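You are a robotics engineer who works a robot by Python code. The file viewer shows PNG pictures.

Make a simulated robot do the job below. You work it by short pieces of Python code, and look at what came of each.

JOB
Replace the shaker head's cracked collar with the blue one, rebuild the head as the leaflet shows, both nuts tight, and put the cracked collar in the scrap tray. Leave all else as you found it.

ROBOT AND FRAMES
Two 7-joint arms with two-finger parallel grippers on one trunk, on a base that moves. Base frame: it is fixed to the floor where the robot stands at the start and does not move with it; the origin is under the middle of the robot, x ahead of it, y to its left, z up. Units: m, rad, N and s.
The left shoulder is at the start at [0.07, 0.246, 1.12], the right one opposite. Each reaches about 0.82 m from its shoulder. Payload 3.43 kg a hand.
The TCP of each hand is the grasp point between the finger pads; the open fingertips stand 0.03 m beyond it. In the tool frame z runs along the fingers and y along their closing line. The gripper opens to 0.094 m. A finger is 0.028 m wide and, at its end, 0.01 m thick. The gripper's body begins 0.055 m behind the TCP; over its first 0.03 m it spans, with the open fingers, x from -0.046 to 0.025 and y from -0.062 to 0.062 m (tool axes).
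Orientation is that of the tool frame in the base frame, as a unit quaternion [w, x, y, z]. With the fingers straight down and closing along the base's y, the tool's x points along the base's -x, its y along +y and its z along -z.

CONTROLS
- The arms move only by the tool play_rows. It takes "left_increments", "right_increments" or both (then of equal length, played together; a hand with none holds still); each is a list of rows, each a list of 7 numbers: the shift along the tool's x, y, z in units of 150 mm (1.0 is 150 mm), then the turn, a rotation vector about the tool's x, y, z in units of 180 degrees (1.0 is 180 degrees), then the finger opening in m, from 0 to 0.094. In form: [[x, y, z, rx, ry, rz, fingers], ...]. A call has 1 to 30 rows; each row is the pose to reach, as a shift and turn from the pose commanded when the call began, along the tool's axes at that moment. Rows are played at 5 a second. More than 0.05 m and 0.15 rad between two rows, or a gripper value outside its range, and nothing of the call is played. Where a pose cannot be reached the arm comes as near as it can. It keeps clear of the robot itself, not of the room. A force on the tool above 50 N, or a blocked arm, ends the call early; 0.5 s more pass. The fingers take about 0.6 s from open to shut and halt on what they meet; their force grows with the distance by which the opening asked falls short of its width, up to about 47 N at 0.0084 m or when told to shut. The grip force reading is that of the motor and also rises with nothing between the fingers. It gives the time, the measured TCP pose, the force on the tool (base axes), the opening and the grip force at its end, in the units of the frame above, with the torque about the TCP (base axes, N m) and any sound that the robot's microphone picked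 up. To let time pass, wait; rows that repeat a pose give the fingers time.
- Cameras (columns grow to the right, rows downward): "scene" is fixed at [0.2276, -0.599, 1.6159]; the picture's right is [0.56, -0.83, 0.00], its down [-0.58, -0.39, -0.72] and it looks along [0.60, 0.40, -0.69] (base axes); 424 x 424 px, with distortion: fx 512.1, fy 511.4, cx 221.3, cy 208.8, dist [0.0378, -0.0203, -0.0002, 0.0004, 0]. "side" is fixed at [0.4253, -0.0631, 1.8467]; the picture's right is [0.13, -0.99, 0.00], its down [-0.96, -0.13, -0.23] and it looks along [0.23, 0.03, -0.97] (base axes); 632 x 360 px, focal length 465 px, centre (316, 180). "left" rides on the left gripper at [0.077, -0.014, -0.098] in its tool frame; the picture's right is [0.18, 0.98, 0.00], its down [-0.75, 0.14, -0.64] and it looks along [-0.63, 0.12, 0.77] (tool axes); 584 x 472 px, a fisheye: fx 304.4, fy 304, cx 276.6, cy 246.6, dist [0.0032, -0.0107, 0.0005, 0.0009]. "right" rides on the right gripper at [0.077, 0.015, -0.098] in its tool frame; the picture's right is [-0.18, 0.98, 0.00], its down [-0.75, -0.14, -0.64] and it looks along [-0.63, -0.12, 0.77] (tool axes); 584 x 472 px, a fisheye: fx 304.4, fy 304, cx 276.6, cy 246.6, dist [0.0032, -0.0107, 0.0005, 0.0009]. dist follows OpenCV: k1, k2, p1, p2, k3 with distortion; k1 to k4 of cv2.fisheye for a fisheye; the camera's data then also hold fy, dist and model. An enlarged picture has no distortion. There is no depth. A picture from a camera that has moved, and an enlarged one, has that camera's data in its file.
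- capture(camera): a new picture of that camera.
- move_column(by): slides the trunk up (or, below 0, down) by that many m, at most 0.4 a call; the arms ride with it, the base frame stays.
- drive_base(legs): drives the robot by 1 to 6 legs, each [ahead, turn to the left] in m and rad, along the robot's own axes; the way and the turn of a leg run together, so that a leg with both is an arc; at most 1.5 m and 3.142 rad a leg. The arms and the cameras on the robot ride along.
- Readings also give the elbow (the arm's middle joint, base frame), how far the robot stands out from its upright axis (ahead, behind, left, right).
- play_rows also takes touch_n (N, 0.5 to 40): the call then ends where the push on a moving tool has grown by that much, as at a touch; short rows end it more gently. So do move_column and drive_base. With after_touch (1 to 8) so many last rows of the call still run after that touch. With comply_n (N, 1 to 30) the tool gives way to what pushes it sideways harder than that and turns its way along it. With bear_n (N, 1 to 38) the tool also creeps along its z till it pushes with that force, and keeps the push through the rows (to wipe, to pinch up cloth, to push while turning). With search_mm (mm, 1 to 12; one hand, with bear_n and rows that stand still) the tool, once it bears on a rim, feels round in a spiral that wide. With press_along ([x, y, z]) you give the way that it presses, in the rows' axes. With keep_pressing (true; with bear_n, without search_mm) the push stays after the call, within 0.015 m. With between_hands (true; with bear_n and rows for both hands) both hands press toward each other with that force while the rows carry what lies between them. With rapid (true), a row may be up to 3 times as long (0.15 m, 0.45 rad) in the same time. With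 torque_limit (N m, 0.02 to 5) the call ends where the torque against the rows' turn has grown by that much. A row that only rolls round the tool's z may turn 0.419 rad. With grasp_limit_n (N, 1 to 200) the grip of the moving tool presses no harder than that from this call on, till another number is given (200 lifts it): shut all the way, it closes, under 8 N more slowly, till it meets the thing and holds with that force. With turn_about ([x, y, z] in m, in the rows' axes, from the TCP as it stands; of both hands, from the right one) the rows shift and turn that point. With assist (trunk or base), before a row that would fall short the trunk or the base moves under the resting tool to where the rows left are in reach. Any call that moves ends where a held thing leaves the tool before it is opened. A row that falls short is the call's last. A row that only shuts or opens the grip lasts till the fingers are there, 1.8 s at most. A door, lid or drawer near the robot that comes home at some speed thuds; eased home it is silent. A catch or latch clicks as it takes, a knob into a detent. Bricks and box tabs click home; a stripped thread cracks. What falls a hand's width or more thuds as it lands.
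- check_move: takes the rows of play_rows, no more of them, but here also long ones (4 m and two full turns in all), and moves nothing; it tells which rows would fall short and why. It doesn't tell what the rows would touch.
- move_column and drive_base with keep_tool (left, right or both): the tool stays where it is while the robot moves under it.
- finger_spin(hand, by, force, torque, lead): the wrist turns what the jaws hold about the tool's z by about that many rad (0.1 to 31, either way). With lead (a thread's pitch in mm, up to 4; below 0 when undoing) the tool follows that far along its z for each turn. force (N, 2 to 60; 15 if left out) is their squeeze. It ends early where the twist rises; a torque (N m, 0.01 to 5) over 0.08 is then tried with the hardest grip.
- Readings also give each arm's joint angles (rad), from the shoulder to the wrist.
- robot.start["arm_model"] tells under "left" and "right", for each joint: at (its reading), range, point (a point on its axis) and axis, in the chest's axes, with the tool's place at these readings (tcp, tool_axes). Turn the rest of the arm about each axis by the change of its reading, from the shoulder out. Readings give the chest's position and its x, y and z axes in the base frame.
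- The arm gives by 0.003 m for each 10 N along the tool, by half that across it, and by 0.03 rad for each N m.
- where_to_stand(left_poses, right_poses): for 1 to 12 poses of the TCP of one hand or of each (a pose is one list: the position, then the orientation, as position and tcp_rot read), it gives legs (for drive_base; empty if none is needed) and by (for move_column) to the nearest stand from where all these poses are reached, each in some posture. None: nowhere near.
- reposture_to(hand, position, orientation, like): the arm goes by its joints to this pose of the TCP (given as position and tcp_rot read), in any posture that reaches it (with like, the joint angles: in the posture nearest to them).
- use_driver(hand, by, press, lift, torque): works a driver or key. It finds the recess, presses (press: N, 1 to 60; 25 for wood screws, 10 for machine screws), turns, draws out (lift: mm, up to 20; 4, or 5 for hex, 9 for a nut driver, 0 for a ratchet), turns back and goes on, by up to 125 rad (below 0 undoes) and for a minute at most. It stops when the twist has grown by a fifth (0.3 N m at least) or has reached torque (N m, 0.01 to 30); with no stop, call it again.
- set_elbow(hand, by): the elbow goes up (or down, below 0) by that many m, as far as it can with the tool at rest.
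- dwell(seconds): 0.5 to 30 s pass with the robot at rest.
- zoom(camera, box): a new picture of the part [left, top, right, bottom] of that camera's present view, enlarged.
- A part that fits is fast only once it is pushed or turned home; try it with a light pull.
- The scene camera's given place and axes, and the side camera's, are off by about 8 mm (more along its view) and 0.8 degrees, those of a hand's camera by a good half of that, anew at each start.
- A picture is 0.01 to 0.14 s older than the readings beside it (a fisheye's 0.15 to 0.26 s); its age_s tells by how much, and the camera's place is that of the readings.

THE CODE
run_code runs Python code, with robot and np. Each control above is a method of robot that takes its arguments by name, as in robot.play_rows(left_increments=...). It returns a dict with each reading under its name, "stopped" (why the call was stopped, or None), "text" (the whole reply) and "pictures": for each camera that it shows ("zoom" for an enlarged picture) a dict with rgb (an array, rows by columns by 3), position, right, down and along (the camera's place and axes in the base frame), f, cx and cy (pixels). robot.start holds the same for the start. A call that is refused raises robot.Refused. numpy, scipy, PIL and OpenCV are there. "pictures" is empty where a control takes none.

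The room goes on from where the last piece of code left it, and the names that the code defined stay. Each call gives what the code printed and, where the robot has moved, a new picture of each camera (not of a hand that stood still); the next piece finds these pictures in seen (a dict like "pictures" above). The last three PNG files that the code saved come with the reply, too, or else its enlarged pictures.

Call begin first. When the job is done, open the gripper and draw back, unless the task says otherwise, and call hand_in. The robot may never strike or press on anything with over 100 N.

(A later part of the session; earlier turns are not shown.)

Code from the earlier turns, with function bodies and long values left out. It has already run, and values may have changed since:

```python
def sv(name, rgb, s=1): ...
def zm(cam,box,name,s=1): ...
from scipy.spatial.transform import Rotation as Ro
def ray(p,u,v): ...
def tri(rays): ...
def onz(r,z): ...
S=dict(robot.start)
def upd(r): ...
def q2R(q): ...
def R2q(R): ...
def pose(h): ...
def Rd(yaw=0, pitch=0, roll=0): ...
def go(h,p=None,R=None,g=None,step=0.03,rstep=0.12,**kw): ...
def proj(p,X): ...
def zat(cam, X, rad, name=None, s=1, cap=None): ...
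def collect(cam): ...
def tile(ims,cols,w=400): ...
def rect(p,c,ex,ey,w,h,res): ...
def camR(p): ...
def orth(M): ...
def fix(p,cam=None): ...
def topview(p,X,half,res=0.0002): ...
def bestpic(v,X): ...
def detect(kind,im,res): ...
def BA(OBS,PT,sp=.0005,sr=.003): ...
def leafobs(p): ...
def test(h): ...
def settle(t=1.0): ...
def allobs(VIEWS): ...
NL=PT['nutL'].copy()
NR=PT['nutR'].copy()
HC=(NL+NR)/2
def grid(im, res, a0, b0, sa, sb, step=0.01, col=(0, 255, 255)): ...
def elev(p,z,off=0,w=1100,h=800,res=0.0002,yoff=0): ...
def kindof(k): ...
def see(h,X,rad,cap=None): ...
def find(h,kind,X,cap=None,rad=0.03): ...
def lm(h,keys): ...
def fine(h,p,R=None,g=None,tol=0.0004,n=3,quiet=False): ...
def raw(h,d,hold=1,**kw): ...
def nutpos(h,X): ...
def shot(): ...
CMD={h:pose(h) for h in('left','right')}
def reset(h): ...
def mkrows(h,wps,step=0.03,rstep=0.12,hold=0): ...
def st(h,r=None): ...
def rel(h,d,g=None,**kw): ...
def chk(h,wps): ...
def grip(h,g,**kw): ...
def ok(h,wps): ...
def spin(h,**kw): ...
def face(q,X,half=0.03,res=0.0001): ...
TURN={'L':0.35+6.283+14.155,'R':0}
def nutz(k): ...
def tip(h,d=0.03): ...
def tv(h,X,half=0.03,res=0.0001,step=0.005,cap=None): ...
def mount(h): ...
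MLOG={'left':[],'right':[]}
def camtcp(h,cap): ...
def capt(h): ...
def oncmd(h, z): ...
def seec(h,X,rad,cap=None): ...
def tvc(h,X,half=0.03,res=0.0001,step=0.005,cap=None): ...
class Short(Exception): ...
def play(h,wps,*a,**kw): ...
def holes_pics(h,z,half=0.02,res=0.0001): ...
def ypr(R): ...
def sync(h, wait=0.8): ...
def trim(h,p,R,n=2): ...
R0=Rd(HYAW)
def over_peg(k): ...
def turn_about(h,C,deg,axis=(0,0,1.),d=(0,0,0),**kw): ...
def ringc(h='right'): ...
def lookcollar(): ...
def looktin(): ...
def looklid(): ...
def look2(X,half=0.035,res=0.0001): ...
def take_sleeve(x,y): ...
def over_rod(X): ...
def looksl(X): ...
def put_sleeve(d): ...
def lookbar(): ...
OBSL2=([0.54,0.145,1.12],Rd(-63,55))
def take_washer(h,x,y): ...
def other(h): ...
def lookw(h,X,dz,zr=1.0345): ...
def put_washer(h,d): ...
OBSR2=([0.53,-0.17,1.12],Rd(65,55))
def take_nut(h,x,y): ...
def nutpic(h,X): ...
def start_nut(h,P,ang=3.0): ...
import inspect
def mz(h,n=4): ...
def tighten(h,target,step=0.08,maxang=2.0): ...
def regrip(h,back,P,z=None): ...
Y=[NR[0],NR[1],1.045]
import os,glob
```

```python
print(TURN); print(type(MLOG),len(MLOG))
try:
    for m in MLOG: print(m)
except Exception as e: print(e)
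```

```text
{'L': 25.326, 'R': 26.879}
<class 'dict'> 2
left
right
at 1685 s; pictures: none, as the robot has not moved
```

```python
for k,v in MLOG.items():
    print(k); 
    try: print(np.round(np.array(v,dtype=float),3))
    except Exception as e: print(v)
```

```text
left
[[-0.     0.001  0.    -0.     0.003  0.002]
 [-0.     0.001  0.    -0.     0.003  0.002]
 [-0.     0.001  0.    -0.     0.003  0.002]
 [-0.     0.001  0.    -0.     0.003  0.002]
 [ 0.001 -0.001  0.001  0.002  0.001  0.   ]
 [ 0.     0.002  0.001 -0.001  0.004  0.   ]
 [ 0.     0.002  0.001 -0.001  0.004  0.   ]
 [ 0.001  0.001  0.001  0.001 -0.002 -0.001]
 [ 0.001 -0.001  0.001  0.002  0.002 -0.   ]
 [ 0.001  0.001 -0.001  0.    -0.001  0.002]
 [ 0.    -0.     0.001 -0.001  0.001 -0.001]
 [ 0.001  0.     0.     0.     0.    -0.001]
 [ 0.001  0.     0.     0.     0.    -0.001]
 [ 0.002  0.    -0.001  0.001  0.001 -0.001]
 [ 0.002  0.001  0.    -0.     0.001 -0.   ]
 [ 0.001 -0.001 -0.     0.    -0.    -0.   ]
 [ 0.001 -0.     0.001 -0.002  0.002 -0.   ]
 [ 0.    -0.001  0.002 -0.001  0.    -0.   ]
 [ 0.    -0.001  0.002 -0.001  0.    -0.   ]
 [ 0.001 -0.001 -0.    -0.001  0.002  0.004]
 [-0.     0.    -0.001 -0.001  0.     0.001]
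 [ 0.    -0.001  0.001  0.001  0.001  0.002]
 [ 0.001  0.001 -0.001  0.    -0.     0.001]
 [ 0.001  0.001 -0.001  0.    -0.     0.001]
 [ 0.001  0.001  0.001  0.002  0.     0.002]
 [-0.001  0.001  0.    -0.003 -0.001 -0.003]
 [-0.001  0.001  0.    -0.003 -0.001 -0.003]
 [ 0.001 -0.     0.     0.     0.001 -0.002]
 [ 0.002 -0.    -0.     0.001  0.    -0.002]
 [ 0.    -0.002  0.001 -0.002 -0.001 -0.   ]
 [ 0.001  0.    -0.    -0.     0.002  0.   ]
 [ 0.001  0.    -0.    -0.     0.002  0.   ]
 [ 0.002  0.001 -0.001 -0.001 -0.001 -0.001]
 [ 0.001  0.     0.001 -0.001  0.001  0.002]
 [ 0.    -0.002  0.    -0.001  0.001 -0.001]
 [-0.    -0.001  0.     0.002  0.002  0.001]
 [ 0.001 -0.     0.     0.002  0.002 -0.   ]
 [ 0.001 -0.     0.     0.002  0.002 -0.   ]
 [ 0.    -0.001  0.001  0.001  0.     0.003]
 [ 0.    -0.001 -0.002 -0.     0.001  0.003]
 [-0.    -0.003  0.    -0.002  0.003 -0.002]
 [ 0.001 -0.002 -0.    -0.003  0.    -0.002]
 [ 0.001 -0.002 -0.    -0.003  0.    -0.002]
 [ 0.     0.001  0.     0.     0.001  0.001]
 [ 0.001 -0.001  0.001 -0.002  0.001 -0.002]
 [-0.001 -0.002  0.001 -0.004  0.003  0.   ]
 [-0.001 -0.002  0.001 -0.004  0.003  0.   ]
 [ 0.    -0.002 -0.001  0.003 -0.002 -0.   ]
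 [-0.    -0.002  0.001  0.002  0.001  0.001]
 [-0.    -0.002  0.001  0.002  0.001  0.001]
 [ 0.001 -0.001 -0.001  0.003  0.    -0.   ]
 [ 0.    -0.001  0.    -0.001  0.002 -0.002]
 [ 0.001 -0.    -0.001 -0.001  0.003  0.   ]
 [ 0.001 -0.    -0.001 -0.001  0.003  0.   ]
 [ 0.002 -0.     0.001 -0.     0.     0.001]
 [ 0.     0.001 -0.001 -0.004  0.001  0.   ]
 [ 0.     0.001 -0.001 -0.004  0.001  0.   ]
 [ 0.     0.001 -0.     0.001 -0.001  0.002]
 [ 0.002  0.    -0.001 -0.    -0.    -0.001]
 [ 0.001  0.     0.001 -0.001 -0.001  0.001]
 [ 0.001  0.     0.001 -0.001 -0.001  0.001]
 [ 0.002  0.     0.001  0.     0.    -0.002]
 [ 0.    -0.001  0.001  0.002  0.001  0.   ]
 [ 0.    -0.001  0.001  0.002  0.001  0.   ]
 [ 0.002  0.001  0.001  0.     0.001  0.001]
 [-0.001 -0.    -0.     0.     0.     0.   ]
 [-0.    -0.     0.002  0.     0.002  0.001]
 [-0.    -0.     0.002  0.     0.002  0.001]
 [ 0.002 -0.    -0.    -0.001  0.003  0.   ]
 [ 0.001 -0.     0.001  0.001  0.002 -0.001]
 [ 0.002 -0.    -0.    -0.002  0.     0.002]
 [ 0.002 -0.    -0.    -0.002  0.     0.002]
 [ 0.002 -0.001 -0.001  0.     0.001 -0.001]
 [ 0.001 -0.     0.    -0.001  0.001 -0.001]
 [ 0.001  0.     0.     0.001  0.    -0.   ]
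 [ 0.001  0.     0.     0.001  0.    -0.   ]
 [ 0.002  0.     0.001 -0.     0.002 -0.003]
 [ 0.001 -0.     0.     0.     0.002 -0.001]
 [ 0.002  0.001  0.001  0.001 -0.    -0.001]
 [ 0.002  0.001  0.001  0.001 -0.    -0.001]
 [-0.     0.    -0.     0.001  0.001  0.001]
 [-0.     0.    -0.     0.001  0.001  0.001]
 [-0.     0.     0.     0.001 -0.     0.001]
 [ 0.002  0.001 -0.     0.001  0.001  0.001]
 [ 0.002  0.001 -0.     0.001  0.001  0.001]
 [ 0.002  0.001  0.002  0.001 -0.001 -0.001]
 [ 0.001 -0.001  0.002 -0.001  0.001 -0.002]
 [ 0.     0.    -0.    -0.     0.001 -0.   ]
 [ 0.     0.    -0.    -0.     0.001 -0.   ]
 [-0.     0.001 -0.001  0.001  0.002 -0.001]
 [ 0.001 -0.     0.     0.     0.001 -0.003]
 [ 0.001  0.    -0.    -0.001 -0.001 -0.   ]
 [ 0.001  0.    -0.001 -0.     0.001  0.001]
 [ 0.001  0.    -0.001 -0.     0.001  0.001]
 [ 0.     0.001 -0.001  0.001  0.003 -0.   ]
 [ 0.001  0.001  0.001  0.001  0.    -0.001]
 [ 0.     0.001 -0.001 -0.     0.001 -0.001]
 [ 0.     0.001 -0.001 -0.     0.001 -0.001]
 [ 0.002  0.001  0.002 -0.001  0.003  0.   ]]
right
[[ 0.002  0.003  0.001 -0.001  0.004 -0.002]
 [ 0.002  0.003  0.001 -0.001  0.004 -0.002]
 [-0.001  0.    -0.    -0.     0.003 -0.002]
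 [-0.001  0.    -0.    -0.     0.003 -0.002]
 [-0.001 -0.     0.001 -0.001  0.001  0.   ]
 [-0.001  0.001  0.001 -0.001  0.003  0.001]
 [-0.    -0.001 -0.    -0.002  0.004  0.001]
 [-0.001  0.     0.001 -0.    -0.     0.001]
 [-0.001  0.001 -0.001  0.002  0.003  0.004]
 [-0.001  0.001 -0.001  0.002  0.004  0.003]
 [-0.001  0.002  0.     0.003  0.004  0.002]
 [ 0.001  0.001 -0.    -0.002  0.001  0.   ]
 [ 0.    -0.002  0.    -0.     0.004  0.002]
 [ 0.    -0.002  0.    -0.     0.004  0.002]
 [ 0.001 -0.    -0.001 -0.001  0.     0.001]
 [ 0.001 -0.001  0.    -0.001 -0.     0.001]
 [ 0.001 -0.001  0.    -0.001 -0.     0.001]
 [ 0.    -0.    -0.    -0.002 -0.    -0.001]
 [-0.001 -0.001  0.001  0.002 -0.001 -0.002]
 [-0.001 -0.001  0.001  0.002 -0.001 -0.002]
 [ 0.    -0.    -0.    -0.002 -0.001  0.001]
 [ 0.    -0.    -0.    -0.002 -0.001  0.003]
 [-0.001 -0.001  0.002 -0.001 -0.     0.001]
 [-0.001 -0.001  0.001 -0.001  0.001  0.001]
 [-0.001 -0.001  0.001 -0.001  0.001  0.001]
 [-0.    -0.001 -0.001 -0.001 -0.     0.002]
 [ 0.    -0.001 -0.001  0.001  0.     0.001]
 [ 0.    -0.    -0.001  0.002  0.002  0.001]
 [ 0.     0.     0.001  0.002  0.002  0.   ]
 [ 0.     0.     0.001  0.002  0.002  0.   ]
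 [-0.    -0.001 -0.     0.002  0.002  0.001]
 [ 0.001 -0.001 -0.001  0.     0.002  0.001]
 [-0.001  0.     0.    -0.    -0.001 -0.001]
 [-0.001  0.    -0.    -0.     0.001 -0.002]
 [-0.001 -0.     0.    -0.001 -0.001 -0.001]
 [-0.001 -0.     0.    -0.001 -0.001 -0.001]
 [-0.001  0.001 -0.001 -0.001 -0.001 -0.002]
 [-0.001  0.    -0.002 -0.     0.002 -0.   ]
 [-0.     0.001 -0.001  0.001  0.004  0.   ]
 [-0.     0.001 -0.001  0.001  0.004  0.   ]
 [ 0.001  0.001 -0.     0.    -0.001 -0.   ]
 [-0.003  0.001  0.001 -0.     0.003  0.001]
 [-0.002  0.002  0.001  0.002  0.003 -0.001]
 [-0.002  0.002  0.001  0.002  0.003 -0.001]
 [-0.    -0.001 -0.001  0.     0.001 -0.001]
 [-0.     0.001 -0.    -0.001  0.001 -0.001]
 [-0.001  0.002  0.     0.002  0.001 -0.001]
 [-0.001  0.002  0.     0.002  0.001 -0.001]
 [-0.    -0.     0.     0.002  0.002 -0.002]
 [-0.    -0.     0.001 -0.002 -0.    -0.   ]
 [ 0.001  0.001 -0.     0.001 -0.001 -0.001]
 [-0.002 -0.001  0.002 -0.001  0.     0.002]
 [-0.002 -0.001  0.002 -0.001  0.     0.002]
 [-0.    -0.     0.001  0.001  0.001  0.001]
 [-0.002 -0.001 -0.001  0.002  0.003 -0.   ]
 [-0.002 -0.001 -0.001  0.002  0.003 -0.   ]
 [ 0.    -0.002  0.     0.002 -0.     0.   ]
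 [ 0.    -0.002  0.     0.002 -0.     0.   ]
 [-0.    -0.     0.    -0.    -0.001 -0.002]
 [ 0.001 -0.001 -0.    -0.001  0.001  0.003]
 [ 0.    -0.001  0.001  0.002  0.001  0.002]
 [ 0.    -0.001  0.001  0.002  0.001  0.002]
 [ 0.    -0.001  0.001 -0.     0.     0.001]
 [ 0.     0.     0.     0.001  0.003 -0.001]
 [ 0.     0.     0.     0.001  0.003 -0.001]
 [-0.002 -0.002 -0.     0.001  0.002  0.001]
 [-0.002 -0.001 -0.     0.002  0.003  0.002]]
at 1685 s; pictures: none, as the robot has not moved
```

```python
trim('right',[0.6122,-0.0880,1.074],Rd(94.1),1)
grip('right',0.0)
print(mz('right',2))
tighten('right',0.26,0.15,1.5)
```

```text
trim right cam [ 0.6132 -0.0878  1.0751] [94.11 -0.01  0.06] read [ 0.6112 -0.088   1.0736] [94.13 -0.08  0.08]
[right t=1687.8] p=[ 0.6127 -0.0887  1.0748] cmd=[ 0.6122 -0.088   1.074 ] ypr=[94.1 -0.1 -0.1] F=[3.0, 0.4, 2.7] M=[0.0, 0.0, 0.04] gap=0.0306 gf=46.7
[ 0.02  -0.005  0.025]
0.15 yaw 86.03 M [-0.035  0.     0.075] F [3.23, -0.62, 0.66] gap 0.0301 []
0.3 yaw 77.34 M [-0.025 -0.025  0.125] F [2.98, -0.25, 1.33] gap 0.0298 []
0.45 yaw 68.65 M [0.    0.005 0.16 ] F [3.38, 0.07, 0.64] gap 0.0298 []
0.6 yaw 60.26 M [ 0.    -0.005  0.175] F [2.93, 1.52, 0.56] gap 0.0298 []
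0.75 yaw 52.62 M [ 0.035 -0.005  0.76 ] F [3.51, -0.56, 0.77] gap 0.03 []
at 1700 s; pictures: scene, right, side
```

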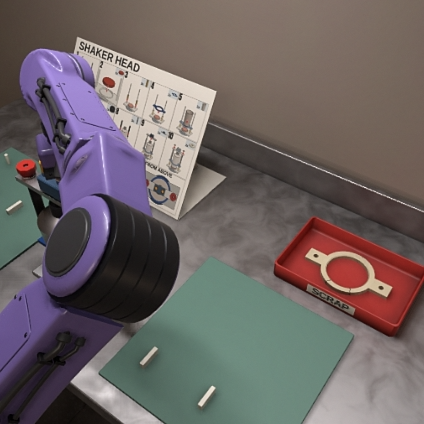

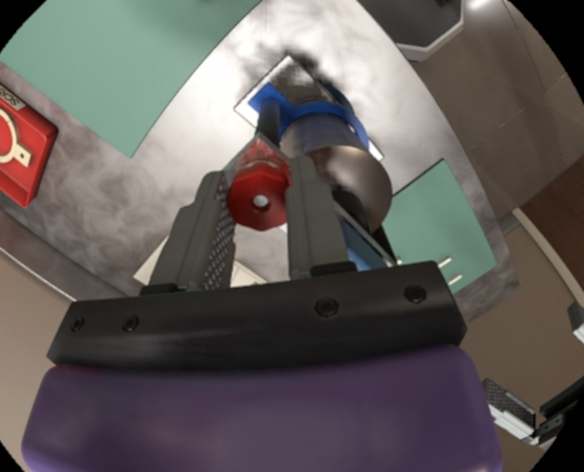

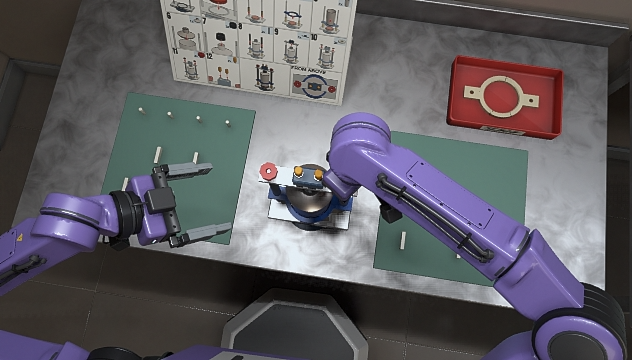

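```python
r=grip('right',0.042); print([l for l in r['text'].split('\n') if 'sound' in l or 'hear' in l])
p,R=CMD['right']
go('right',[p[0],p[1],1.135],R,step=0.012,gain=0)
go('right',[0.60,-0.17,1.145],Rd(55,10),0.094)
go('right',OBSR2[0],OBSR2[1])
go('left',[0.58,0.17,1.15],Rd(-30,25),0.044)
go('left',[NL[0],NL[1]+0.02,1.14],R0)
go('left',[NL[0]+0.0004,NL[1]+0.0006,1.10],R0,step=0.012)
trim('left',[NL[0]+0.0004,NL[1]+0.0006,1.10],R0)
sv('a.png',tvc('left',[NL[0],NL[1],1.0586],0.025))
```

```text
[right t=1701.0] p=[ 0.611  -0.0878  1.0724] cmd=[ 0.6122 -0.088   1.0739] ypr=[51.2 -0.2 -0.4] F=[-0.2, -0.4, -0.1] M=[-0.01, 0.0, 0.0] gap=0.0422 gf=0.0
[]
[right t=1702.8] p=[ 0.6102 -0.0863  1.1347] cmd=[ 0.6122 -0.088   1.135 ] ypr=[51.2 -0.2 -0.2] F=[0.0, -1.0, 0.0] M=[-0.03, -0.01, -0.02] gap=0.0422 gf=0.1
[right t=1704.0] p=[ 0.5994 -0.1694  1.1443] cmd=[ 0.5998 -0.1698  1.1448] ypr=[ 55.  -10.    0.1] F=[0.9, -0.4, -1.0] M=[-0.03, -0.01, 0.03] gap=0.094 gf=0.0
[right t=1706.0] p=[ 0.5288 -0.1712  1.1196] cmd=[ 0.5296 -0.1704  1.1199] ypr=[ 65.2 -55.    0. ] F=[-0.4, 0.9, 0.7] M=[0.02, 0.0, -0.04] gap=0.094 gf=0.1
[left t=1708.1] p=[0.5786 0.1709 1.1498] cmd=[0.5796 0.1703 1.1499] ypr=[-29.8 -24.9  -0.2] F=[-0.4, 0.3, -1.4] M=[-0.01, 0.0, 0.02] gap=0.0439 gf=0.0
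[left t=1709.8] p=[0.6171 0.0749 1.1395] cmd=[0.6168 0.0753 1.1399] ypr=[-1.5  0.2  0.2] F=[-0.5, 0.1, -0.6] M=[-0.03, 0.01, -0.02] gap=0.0439 gf=0.1
[left t=1711.1] p=[0.6161 0.0567 1.1003] cmd=[0.6167 0.0563 1.1001] ypr=[-1.6  0.1  0.2] F=[-0.2, 0.2, -0.1] M=[0.0, 0.05, 0.04] gap=0.0439 gf=0.0
  trim left cam [0.6158 0.056  1.0994] [-1.7   0.04  0.  ] read [0.6171 0.0573 1.0998] [-1.6   0.12  0.11]
at 1714 s; pictures: scene, right, left, side, a.png
```

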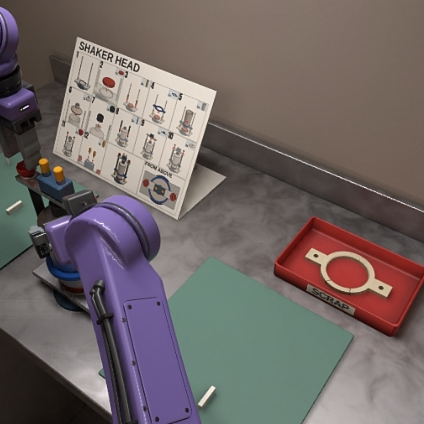

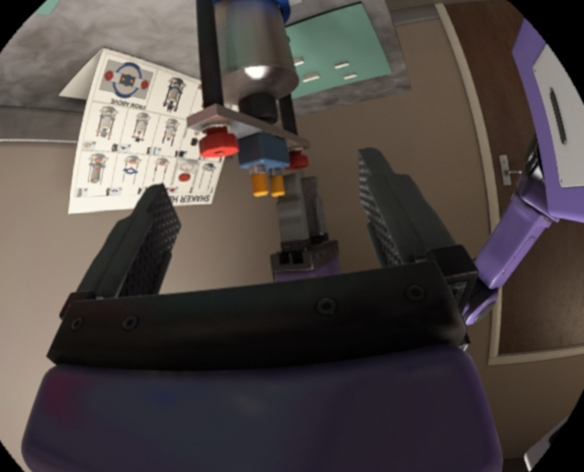

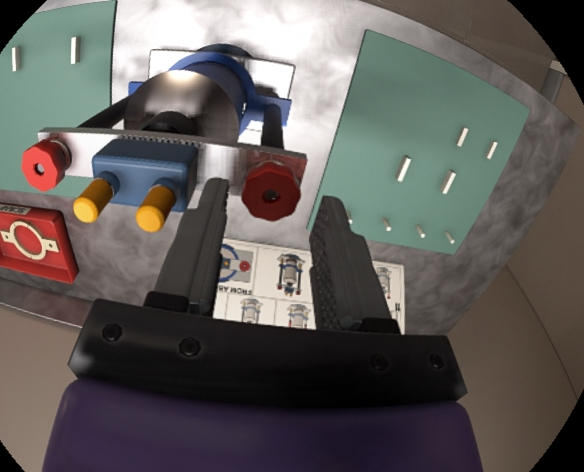

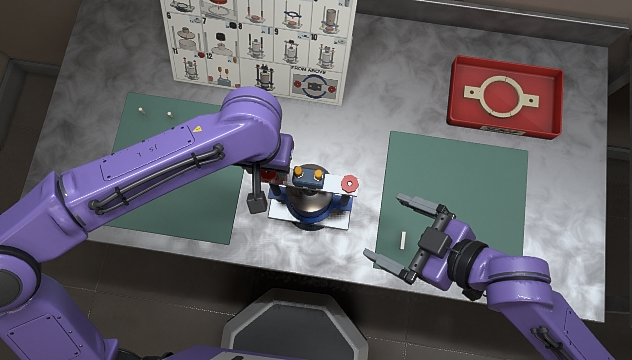

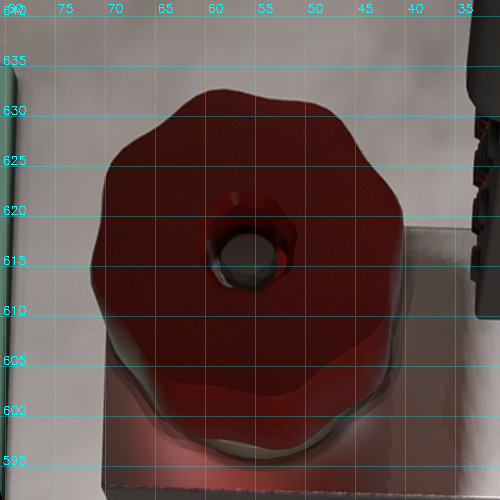

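```python
PL=[0.6174,0.0557]
r=go('left',[PL[0],PL[1],1.074],Rd(-9),step=0.005,touch_n=3,gain=0); assert not r['stopped']
settle(0.6)
grip('left',0.0)
print(mz('left',2))
tighten('left',0.45,0.08,4.0)
```

```text
[left t=1716.0] p=[0.6185 0.055  1.0759] cmd=[0.6174 0.0557 1.074 ] ypr=[-8.7  0.1  0.1] F=[0.7, -0.8, 0.6] M=[0.01, -0.01, -0.01] gap=0.0439 gf=0.0
[left t=1717.8] p=[0.6184 0.0554 1.0758] cmd=[0.6174 0.0557 1.074 ] ypr=[-8.9  0.1  0.2] F=[0.0, 1.0, 0.8] M=[0.06, 0.0, -0.03] gap=0.0306 gf=47.0
[ 0.055 -0.03  -0.035]
0.08 yaw -13.44 M [ 0.005 -0.01   0.03 ] F [-0.62, 0.22, 0.05] gap 0.0306 []
0.16 yaw -18.19 M [0.005 0.005 0.04 ] F [-0.23, 0.29, 0.46] gap 0.0306 []
0.24 yaw -22.48 M [0.005 0.015 0.055] F [0.08, -0.4, 0.18] gap 0.0306 []
0.32 yaw -27.07 M [0.    0.005 0.03 ] F [-0.17, 0.07, 0.12] gap 0.0306 []
0.4 yaw -31.69 M [0.005 0.005 0.05 ] F [-0.62, 0.47, -0.05] gap 0.0306 []
0.48 yaw -36.25 M [-0.015  0.01   0.075] F [-0.46, 0.13, 0.37] gap 0.0306 []
0.56 yaw -40.86 M [0.015 0.02  0.05 ] F [-2.15, -0.48, -0.41] gap 0.0306 []
0.64 yaw -45.43 M [0.03  0.005 0.055] F [-2.37, -0.88, 0.01] gap 0.0306 []
0.72 yaw -49.95 M [-0.04   0.035  0.075] F [-2.83, -1.72, -0.17] gap 0.0306 []
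0.8 yaw -54.51 M [-0.025  0.015  0.06 ] F [-1.64, -3.26, -0.13] gap 0.0306 []
0.88 yaw -59.33 M [-0.01  0.05  0.06] F [-2.7, -0.88, -0.15] gap 0.0306 []
0.96 yaw -64.17 M [ 0.005 -0.005  0.09 ] F [-2.6, -1.37, 0.02] gap 0.0306 []
1.04 yaw -68.56 M [0.    0.015 0.065] F [-1.33, -2.67, -0.04] gap 0.0306 []
1.12 yaw -73.17 M [-0.01 -0.03  0.08] F [-1.22, -3.03, -0.21] gap 0.0305 []
1.2 yaw -77.66 M [-0.04  0.01  0.09] F [-2.87, -1.25, 0.22] gap 0.0305 []
1.28 yaw -82.3 M [ 0.035 -0.035  0.1  ] F [-2.74, -1.22, 0.22] gap 0.0305 []
1.36 yaw -86.92 M [-0.015  0.03   0.1  ] F [-4.78, -2.11, 0.13] gap 0.0305 []
1.44 yaw -91.62 M [-0.055  0.095  0.1  ] F [-2.48, -0.76, 0.18] gap 0.0298 []
1.52 yaw -96.0 M [-0.04  -0.03   0.095] F [-4.6, -2.0, 0.33] gap 0.0298 []
1.6 yaw -100.55 M [-0.07  -0.005  0.09 ] F [-4.92, -2.02, 0.2] gap 0.03 []
1.68 yaw -105.21 M [-0.05 -0.03  0.11] F [-4.83, -1.7, 0.16] gap 0.03 []
1.76 yaw -109.7 M [-0.035 -0.02   0.1  ] F [-7.0, 0.21, -0.17] gap 0.03 []
1.84 yaw -114.49 M [-0.005  0.03   0.105] F [-4.07, 0.99, 0.05] gap 0.03 []
1.92 yaw -118.82 M [-0.045 -0.005  0.12 ] F [-6.03, -0.15, -0.08] gap 0.03 []
2.0 yaw -123.38 M [-0.035 -0.025  0.115] F [-6.1, 0.32, -0.26] gap 0.03 []
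2.08 yaw -127.69 M [-0.055  0.02   0.155] F [-5.85, 0.39, -0.03] gap 0.03 []
2.16 yaw -132.61 M [-0.045  0.01   0.145] F [-6.29, 0.44, -0.11] gap 0.03 []
2.24 yaw -137.19 M [-0.105  0.02   0.115] F [-6.15, -0.03, 0.22] gap 0.03 []
2.32 yaw -141.72 M [-0.095 -0.065  0.15 ] F [-6.25, 0.6, -0.07] gap 0.03 []
2.4 yaw -146.39 M [-0.01   0.04   0.115] F [-5.9, 0.46, -0.34] gap 0.03 []
2.48 yaw -150.68 M [-0.035  0.045  0.13 ] F [-4.33, 0.94, -0.22] gap 0.03 []
2.56 yaw -155.29 M [-0.1   0.17  0.12] F [-3.42, 1.14, 0.43] gap 0.03 []
2.64 yaw -159.96 M [-0.155  0.02   0.145] F [-4.38, 0.89, -0.19] gap 0.03 []
2.72 yaw -164.49 M [-0.135  0.18   0.14 ] F [-3.91, 1.33, -0.23] gap 0.03 []
2.8 yaw -169.09 M [-0.055  0.05   0.135] F [-4.58, 1.1, -0.01] gap 0.03 []
2.88 yaw -173.69 M [-0.105  0.18   0.16 ] F [-5.42, -0.85, -0.17] gap 0.03 []
2.96 yaw -178.17 M [-0.105  0.215  0.16 ] F [-5.55, -0.32, -0.11] gap 0.03 []
3.04 yaw 177.36 M [-0.1   0.25  0.13] F [-4.19, 0.91, 0.24] gap 0.03 []
3.12 yaw 172.66 M [-0.155  0.225  0.15 ] F [-4.15, 1.0, -0.05] gap 0.03 []
3.2 yaw 168.98 M [0.11 0.01 0.6 ] F [-4.09, 0.59, -0.1] gap 0.03 []
at 1792 s; pictures: scene, left, side
```

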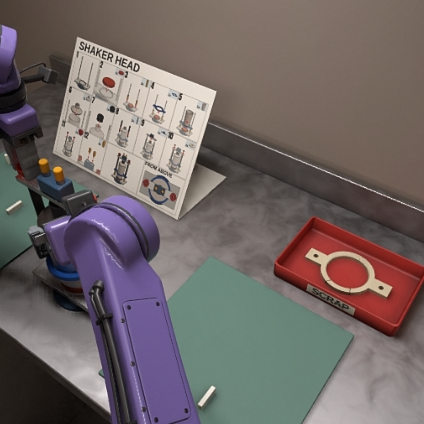

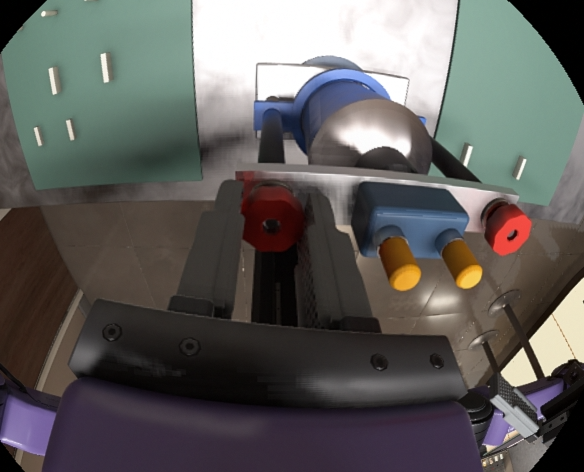

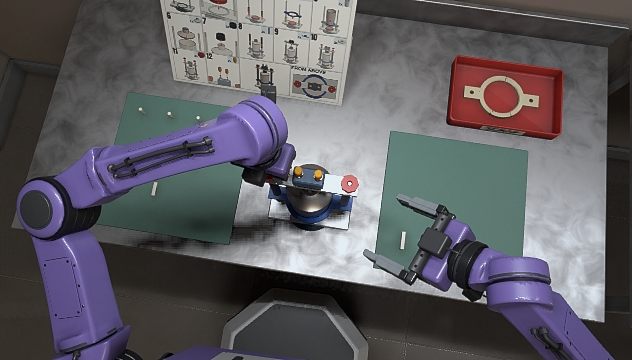

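```python
r=grip('left',0.042); print([l for l in r['text'].split('\n') if 'sound' in l or 'hear' in l])
p,R=CMD['left']
go('left',[p[0],p[1],1.14],R,step=0.012,gain=0)
go('left',[p[0],p[1]+0.03,1.145],Rd(-100))
go('left',[p[0],p[1]+0.08,1.15],Rd(-30))
go('left',[0.58,0.17,1.15],Rd(-30,25),0.094)
go('left',OBSL2[0],OBSL2[1])
go('right',[0.60,-0.17,1.145],Rd(55,10),0.044)
go('right',[0.6125,-0.095,1.135],Rd(52.5))
go('right',[0.6125,-0.0882,1.10],Rd(52.5),step=0.012)
trim('right',[0.6125,-0.0882,1.10],Rd(52.5))
sv('a.png',tvc('right',[NR[0],NR[1],1.058],0.025))
```

```text
[left t=1793.7] p=[0.6172 0.0552 1.0736] cmd=[0.6174 0.0557 1.0734] ypr=[169.1  -0.2   0. ] F=[0.0, -0.6, 0.3] M=[0.0, 0.02, 0.0] gap=0.0419 gf=0.1
[]
[left t=1795.3] p=[0.619  0.0545 1.1414] cmd=[0.6174 0.0557 1.14  ] ypr=[167.7  -0.1   0.2] F=[-0.8, 0.7, -0.1] M=[0.0, 0.01, -0.02] gap=0.0419 gf=0.0
[left t=1798.6] p=[0.6182 0.0856 1.1454] cmd=[0.6176 0.0857 1.1451] ypr=[-99.8  -0.2   0.3] F=[-0.8, -0.6, -0.2] M=[0.03, 0.03, -0.06] gap=0.0419 gf=0.2
[left t=1801.3] p=[0.6184 0.1372 1.1513] cmd=[0.6177 0.1361 1.1504] ypr=[-29.8   0.1   0.1] F=[0.2, -0.1, 0.1] M=[0.03, 0.01, 0.0] gap=0.0419 gf=0.0
[left t=1802.7] p=[0.579  0.1682 1.1497] cmd=[0.5797 0.1695 1.1499] ypr=[-29.8 -25.2  -0.3] F=[-0.5, -0.7, -0.2] M=[-0.03, 0.01, 0.0] gap=0.0943 gf=0.0
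[left t=1804.7] p=[0.5399 0.1448 1.1229] cmd=[0.54   0.1449 1.1209] ypr=[-62.7 -54.9  -0.3] F=[-0.6, 0.5, -0.2] M=[0.03, 0.0, 0.02] gap=0.0943 gf=0.1
[right t=1806.8] p=[ 0.6001 -0.1697  1.1446] cmd=[ 0.6    -0.1699  1.1449] ypr=[ 55.1 -10.3  -0.1] F=[-0.3, 1.0, 0.8] M=[-0.02, 0.0, -0.05] gap=0.0437 gf=0.0
[right t=1807.9] p=[ 0.6126 -0.0953  1.1352] cmd=[ 0.6125 -0.0951  1.1351] ypr=[52.8 -0.1  0.1] F=[0.4, -0.3, -0.3] M=[-0.01, 0.03, -0.02] gap=0.0437 gf=0.0
[right t=1809.0] p=[ 0.6132 -0.0882  1.1006] cmd=[ 0.6127 -0.0882  1.1002] ypr=[52.8 -0.2  0.1] F=[-0.2, 0.0, 0.1] M=[-0.03, 0.03, -0.02] gap=0.0437 gf=0.0
  trim right cam [ 0.6117 -0.089   1.1005] [52.64 -0.12  0.15] read [ 0.6115 -0.0883  1.1   ] [52.72 -0.05  0.1 ]
at 1812 s; pictures: scene, right, left, side, a.png
```

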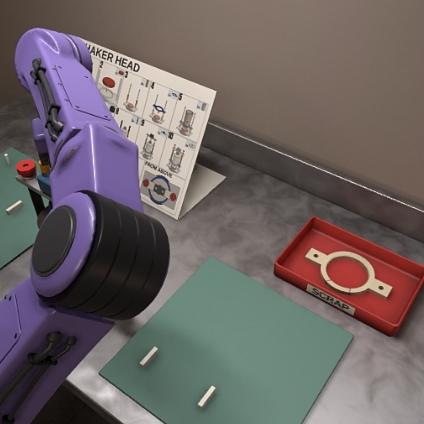

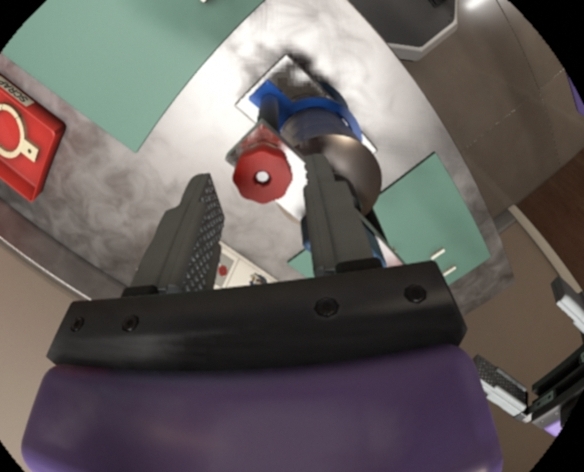

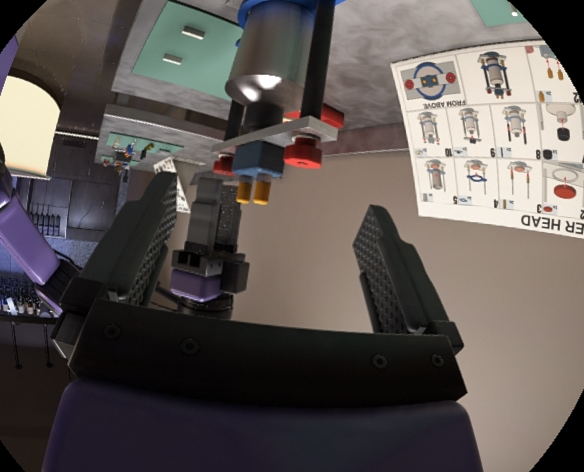

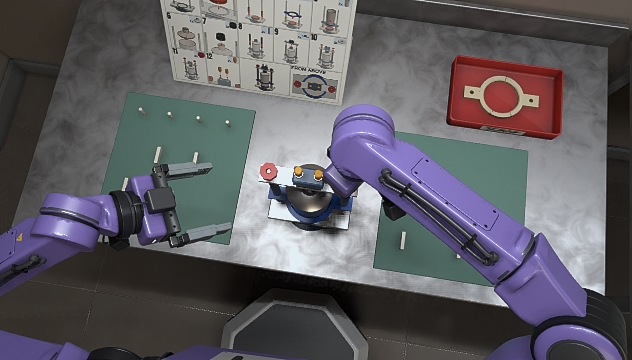

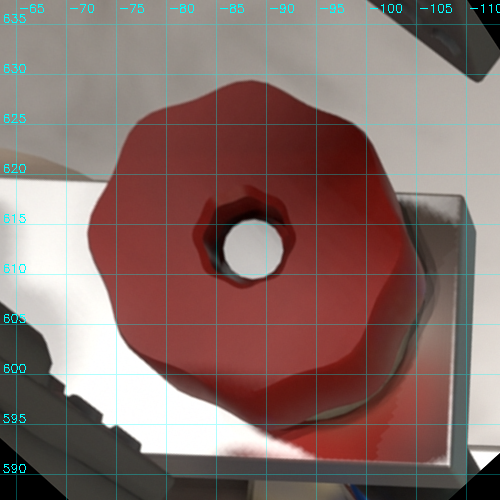

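```python
r=go('right',[0.6132,-0.088,1.074],Rd(68),step=0.005,touch_n=3,gain=0); assert not r['stopped']
settle(0.6)
grip('right',0.0)
print(mz('right',2))
tighten('right',0.4,0.03,0.9)
```

```text
[right t=1814.2] p=[ 0.6127 -0.0891  1.0744] cmd=[ 0.6132 -0.088   1.074 ] ypr=[68.  -0.1  0.1] F=[0.8, -0.1, -0.2] M=[0.01, 0.01, 0.0] gap=0.0437 gf=0.2
[right t=1815.9] p=[ 0.6127 -0.089   1.0745] cmd=[ 0.6132 -0.088   1.074 ] ypr=[68.  -0.1  0.1] F=[0.1, -0.4, 0.7] M=[-0.01, 0.01, -0.02] gap=0.0308 gf=46.8
[0.01  0.015 0.005]
0.03 yaw 66.9 M [0.065 0.01  0.245] F [0.32, 2.84, -1.02] gap 0.0302 []
0.06 yaw 65.25 M [ 0.01  -0.065  0.245] F [-1.22, 2.5, -3.36] gap 0.0303 []
0.09 yaw 63.44 M [-0.015 -0.085  0.175] F [0.51, 0.42, 0.21] gap 0.0302 []
0.12 yaw 61.59 M [-0.035 -0.015  0.11 ] F [-0.57, -0.53, 0.36] gap 0.0299 []
0.15 yaw 59.9 M [0.04  0.07  0.205] F [-0.96, 0.14, 0.07] gap 0.0301 []
0.18 yaw 58.41 M [-0.01  -0.07   0.315] F [-2.63, 1.17, 0.01] gap 0.0298 []
0.21 yaw 57.07 M [-0.02 -0.03  0.48] F [-1.05, -0.34, 0.41] gap 0.0298 []
at 1829 s; pictures: scene, right, side
```

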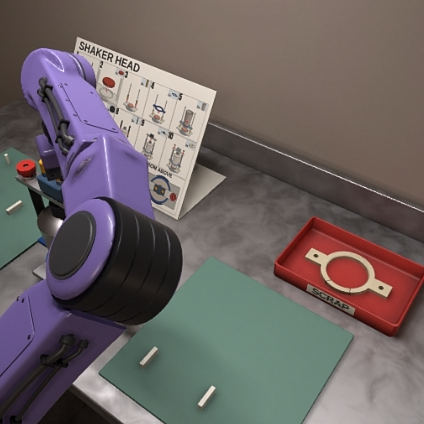

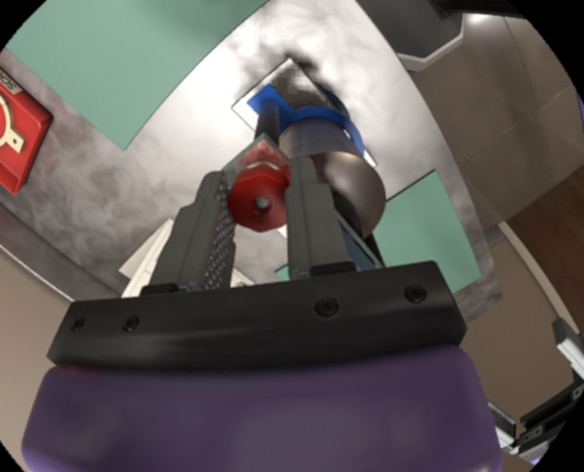

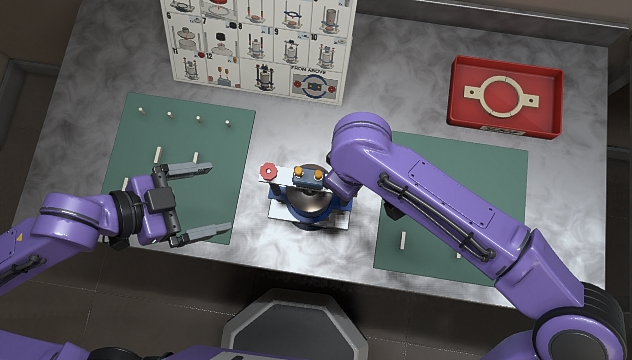

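```python
grip('right',0.042)
go('right',[0.6125,-0.0882,1.10],Rd(52.5),step=0.008,gain=0)
trim('right',[0.6125,-0.0882,1.10],Rd(52.5),1)
sv('a.png',tvc('right',[NR[0],NR[1],1.058],0.025))
go('right',[0.6125,-0.095,1.14],Rd(52.5))
go('right',[0.58,-0.24,1.16],Rd(55,20),0.094)
go('right',[0.50,-0.33,1.14],Rd(45,40))
settle(1)
zm('scene',[0,130,190,320],'b.png')
zm('scene',[45,30,235,220],'c.png')
```

```text
[right t=1830.1] p=[ 0.612  -0.0894  1.0764] cmd=[ 0.6132 -0.088   1.074 ] ypr=[55.9 -0.2  0. ] F=[0.7, -0.1, -0.2] M=[-0.03, 0.02, 0.03] gap=0.042 gf=0.1
[right t=1831.4] p=[ 0.6113 -0.0896  1.1006] cmd=[ 0.6125 -0.0882  1.1   ] ypr=[52.5 -0.1  0.1] F=[0.0, -0.2, 0.1] M=[0.02, 0.02, -0.03] gap=0.042 gf=0.0
  trim right cam [ 0.6117 -0.0878  1.1006] [52.56 -0.05  0.11] read [ 0.6112 -0.0896  1.1008] [52.62 -0.15  0.05]
[right t=1834.2] p=[ 0.6127 -0.097   1.1396] cmd=[ 0.6126 -0.0956  1.1399] ypr=[52.6 -0.2  0.1] F=[0.3, -1.2, 0.3] M=[-0.01, 0.02, 0.01] gap=0.042 gf=0.1
[right t=1835.8] p=[ 0.58   -0.239   1.1604] cmd=[ 0.58   -0.2397  1.1601] ypr=[ 55.3 -19.9  -0. ] F=[0.1, -0.2, 0.6] M=[0.01, 0.0, 0.0] gap=0.0942 gf=0.1
[right t=1837.6] p=[ 0.4994 -0.3299  1.141 ] cmd=[ 0.4998 -0.33    1.1403] ypr=[ 45.3 -40.1  -0.3] F=[0.0, 1.0, 0.0] M=[0.02, -0.01, 0.01] gap=0.0942 gf=0.0
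at 1839 s; pictures: scene, right, side, a.png, b.png, c.png
```

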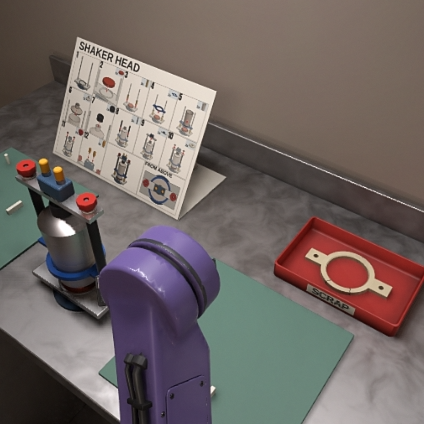

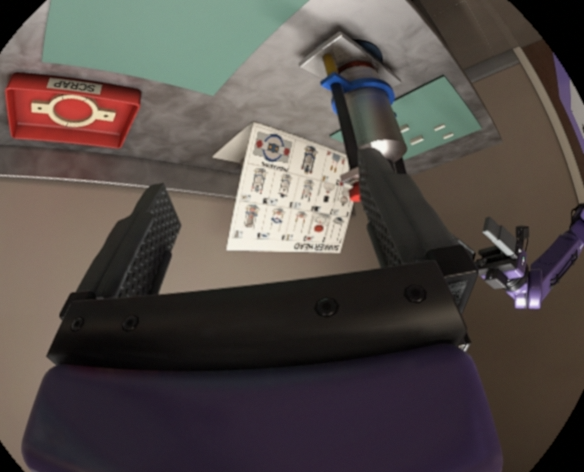

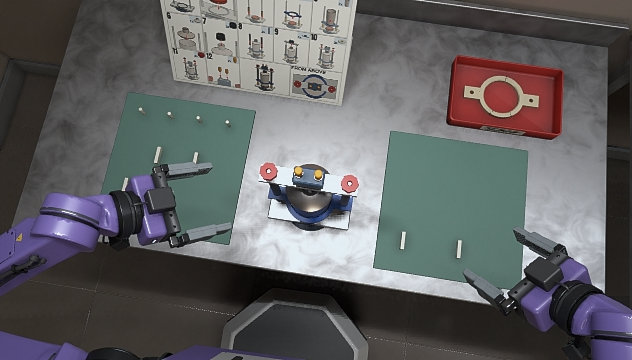

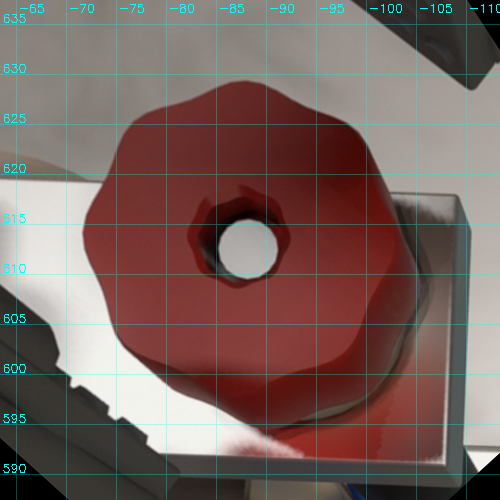

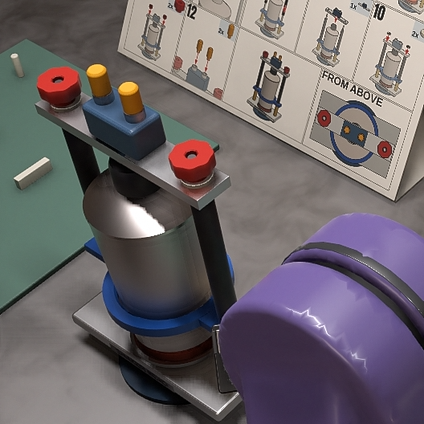

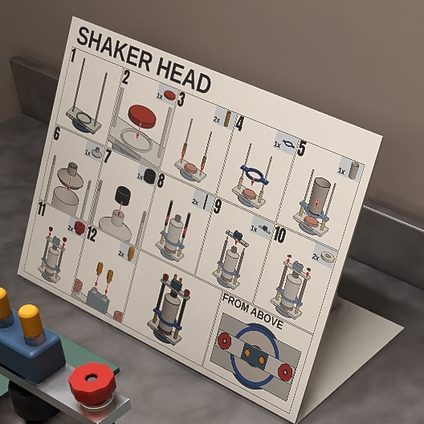

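```python
go('right',[0.44,-0.40,1.14],Rd(45,40)); settle(1)
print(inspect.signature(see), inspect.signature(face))
Y=[HC[0],HC[1],1.06]
a=face(see('left',Y,0.06),Y,0.05,0.00014)
b=face(see('scene',Y,0.06),Y,0.05,0.00014)
sv('a.png',np.hstack([a,b]))
r1=robot.zoom(camera='scene',box=[55,115,145,205])['pictures']['zoom']['rgb']
r2=robot.zoom(camera='side',box=[170,45,350,110])['pictures']['zoom']['rgb']
sv('b.png',r1,2); sv('c.png',r2,2)
```

```text
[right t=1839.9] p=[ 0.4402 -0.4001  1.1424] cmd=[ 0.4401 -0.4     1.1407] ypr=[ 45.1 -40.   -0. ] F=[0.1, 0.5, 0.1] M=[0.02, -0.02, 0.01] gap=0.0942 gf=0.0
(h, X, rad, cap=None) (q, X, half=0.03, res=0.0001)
at 1841 s; pictures: scene, right, side, a.png, b.png, c.png
```

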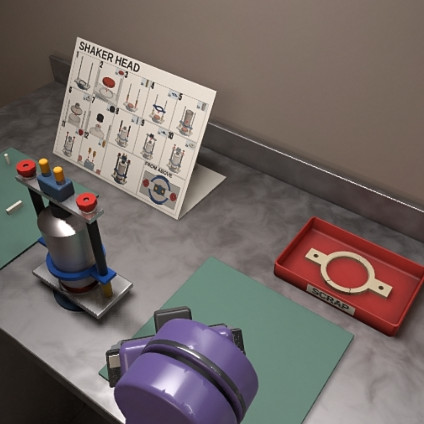

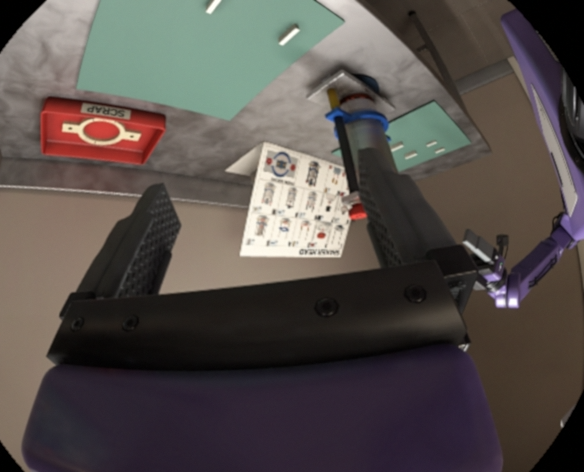

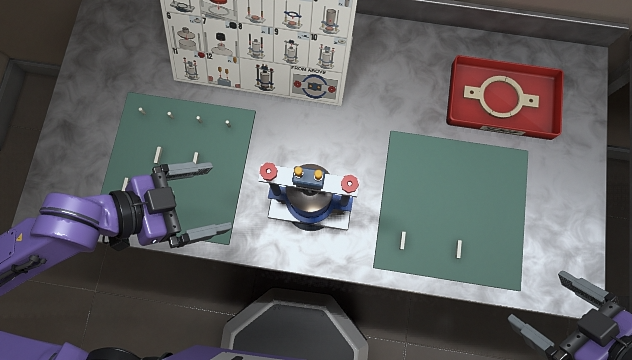

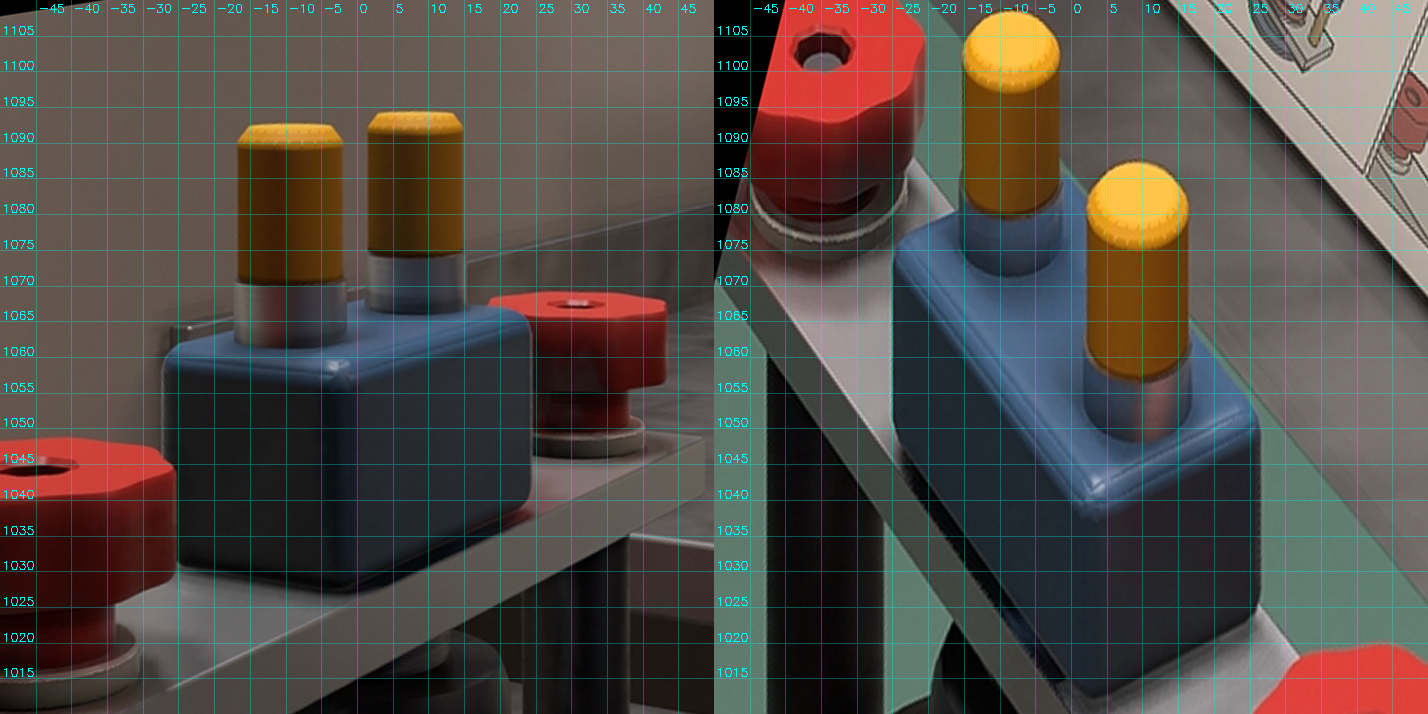

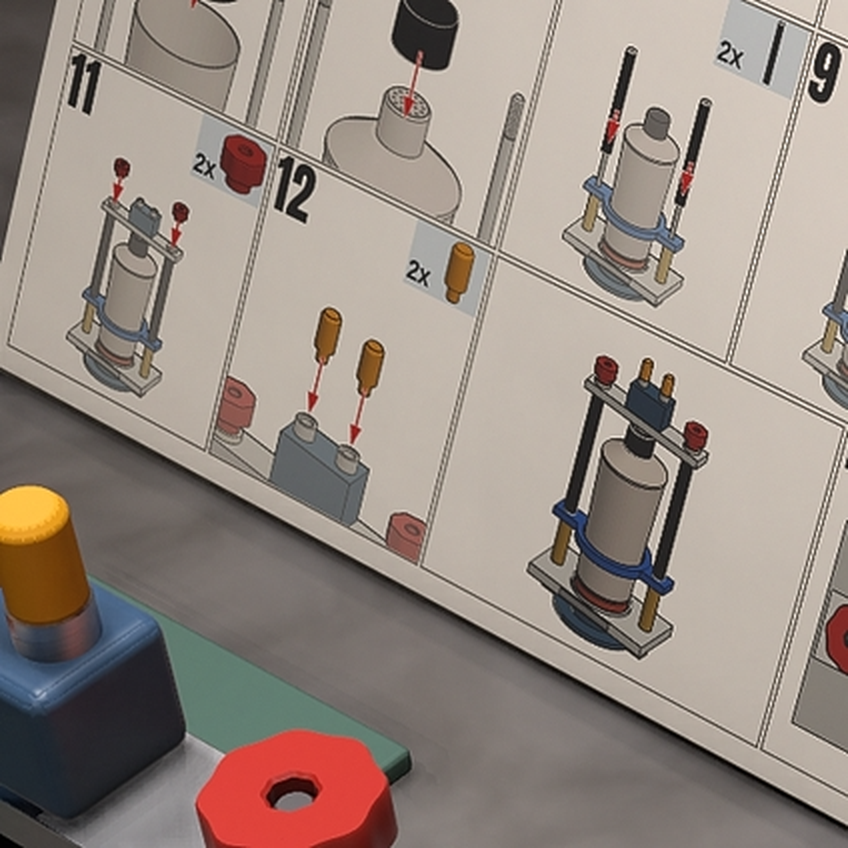

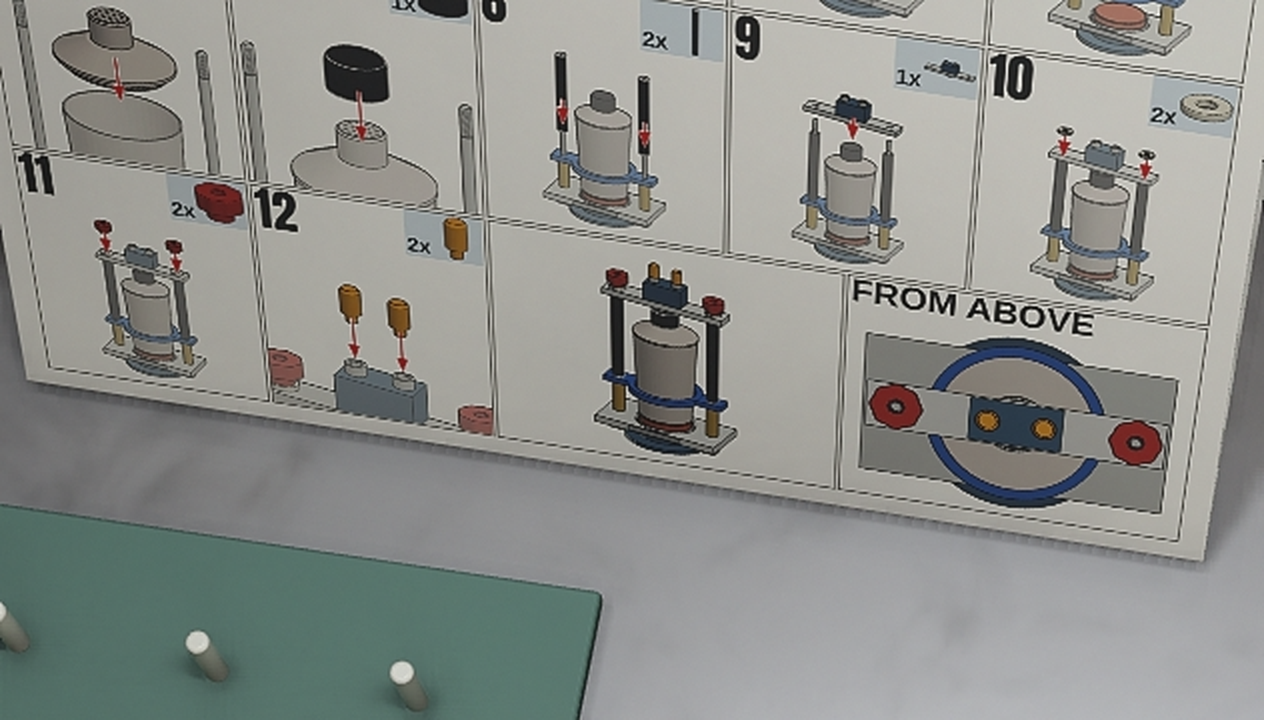

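```python
go('left',[0.48,0.28,1.15],Rd(-50,45))
go('left',[0.44,0.42,1.16],Rd(-45,40))
upd(robot.dwell(seconds=3))
def cp(c): return robot.capture(camera=c)['pictures'][c]['rgb']
s0=robot.start['pictures']
sv('a.png',np.hstack([s0['scene']['rgb'],cp('scene')]),2)
sv('b.png',np.vstack([s0['side']['rgb'],cp('side')]),2)
z1=robot.zoom(camera='scene',box=[20,215,140,335])['pictures']['zoom']['rgb']
z2=robot.zoom(camera='scene',box=[265,195,424,354])['pictures']['zoom']['rgb']
sv('c.png',np.hstack([z1,z2]),2)
st('left'); st('right')
```

```text
[left t=1842.7] p=[0.48   0.279  1.1501] cmd=[0.48   0.2797 1.15  ] ypr=[-50.  -45.   -0.2] F=[0.1, 0.3, -0.6] M=[0.01, 0.01, 0.01] gap=0.0943 gf=0.0
[left t=1844.4] p=[0.4406 0.4211 1.1604] cmd=[0.4402 0.4203 1.1601] ypr=[-45.  -40.1   0.1] F=[-0.5, 0.1, 0.7] M=[-0.03, -0.02, -0.01] gap=0.0943 gf=0.0
[left t=1847.4] p=[0.4405 0.4214 1.1602] cmd=[0.4402 0.4203 1.1601] ypr=[-45.1 -40.    0. ] F=[0.0, 1.1, -0.6] M=[0.04, 0.03, -0.01] gap=0.0943 gf=0.0
[right t=1847.4] p=[ 0.44   -0.3997  1.1426] cmd=[ 0.4401 -0.4     1.1407] ypr=[ 45.  -39.7  -0. ] F=[0.3, 0.3, 0.1] M=[0.02, -0.01, 0.02] gap=0.0942 gf=0.1
at 1847 s; pictures: scene, left, side, a.png, b.png, c.png
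```

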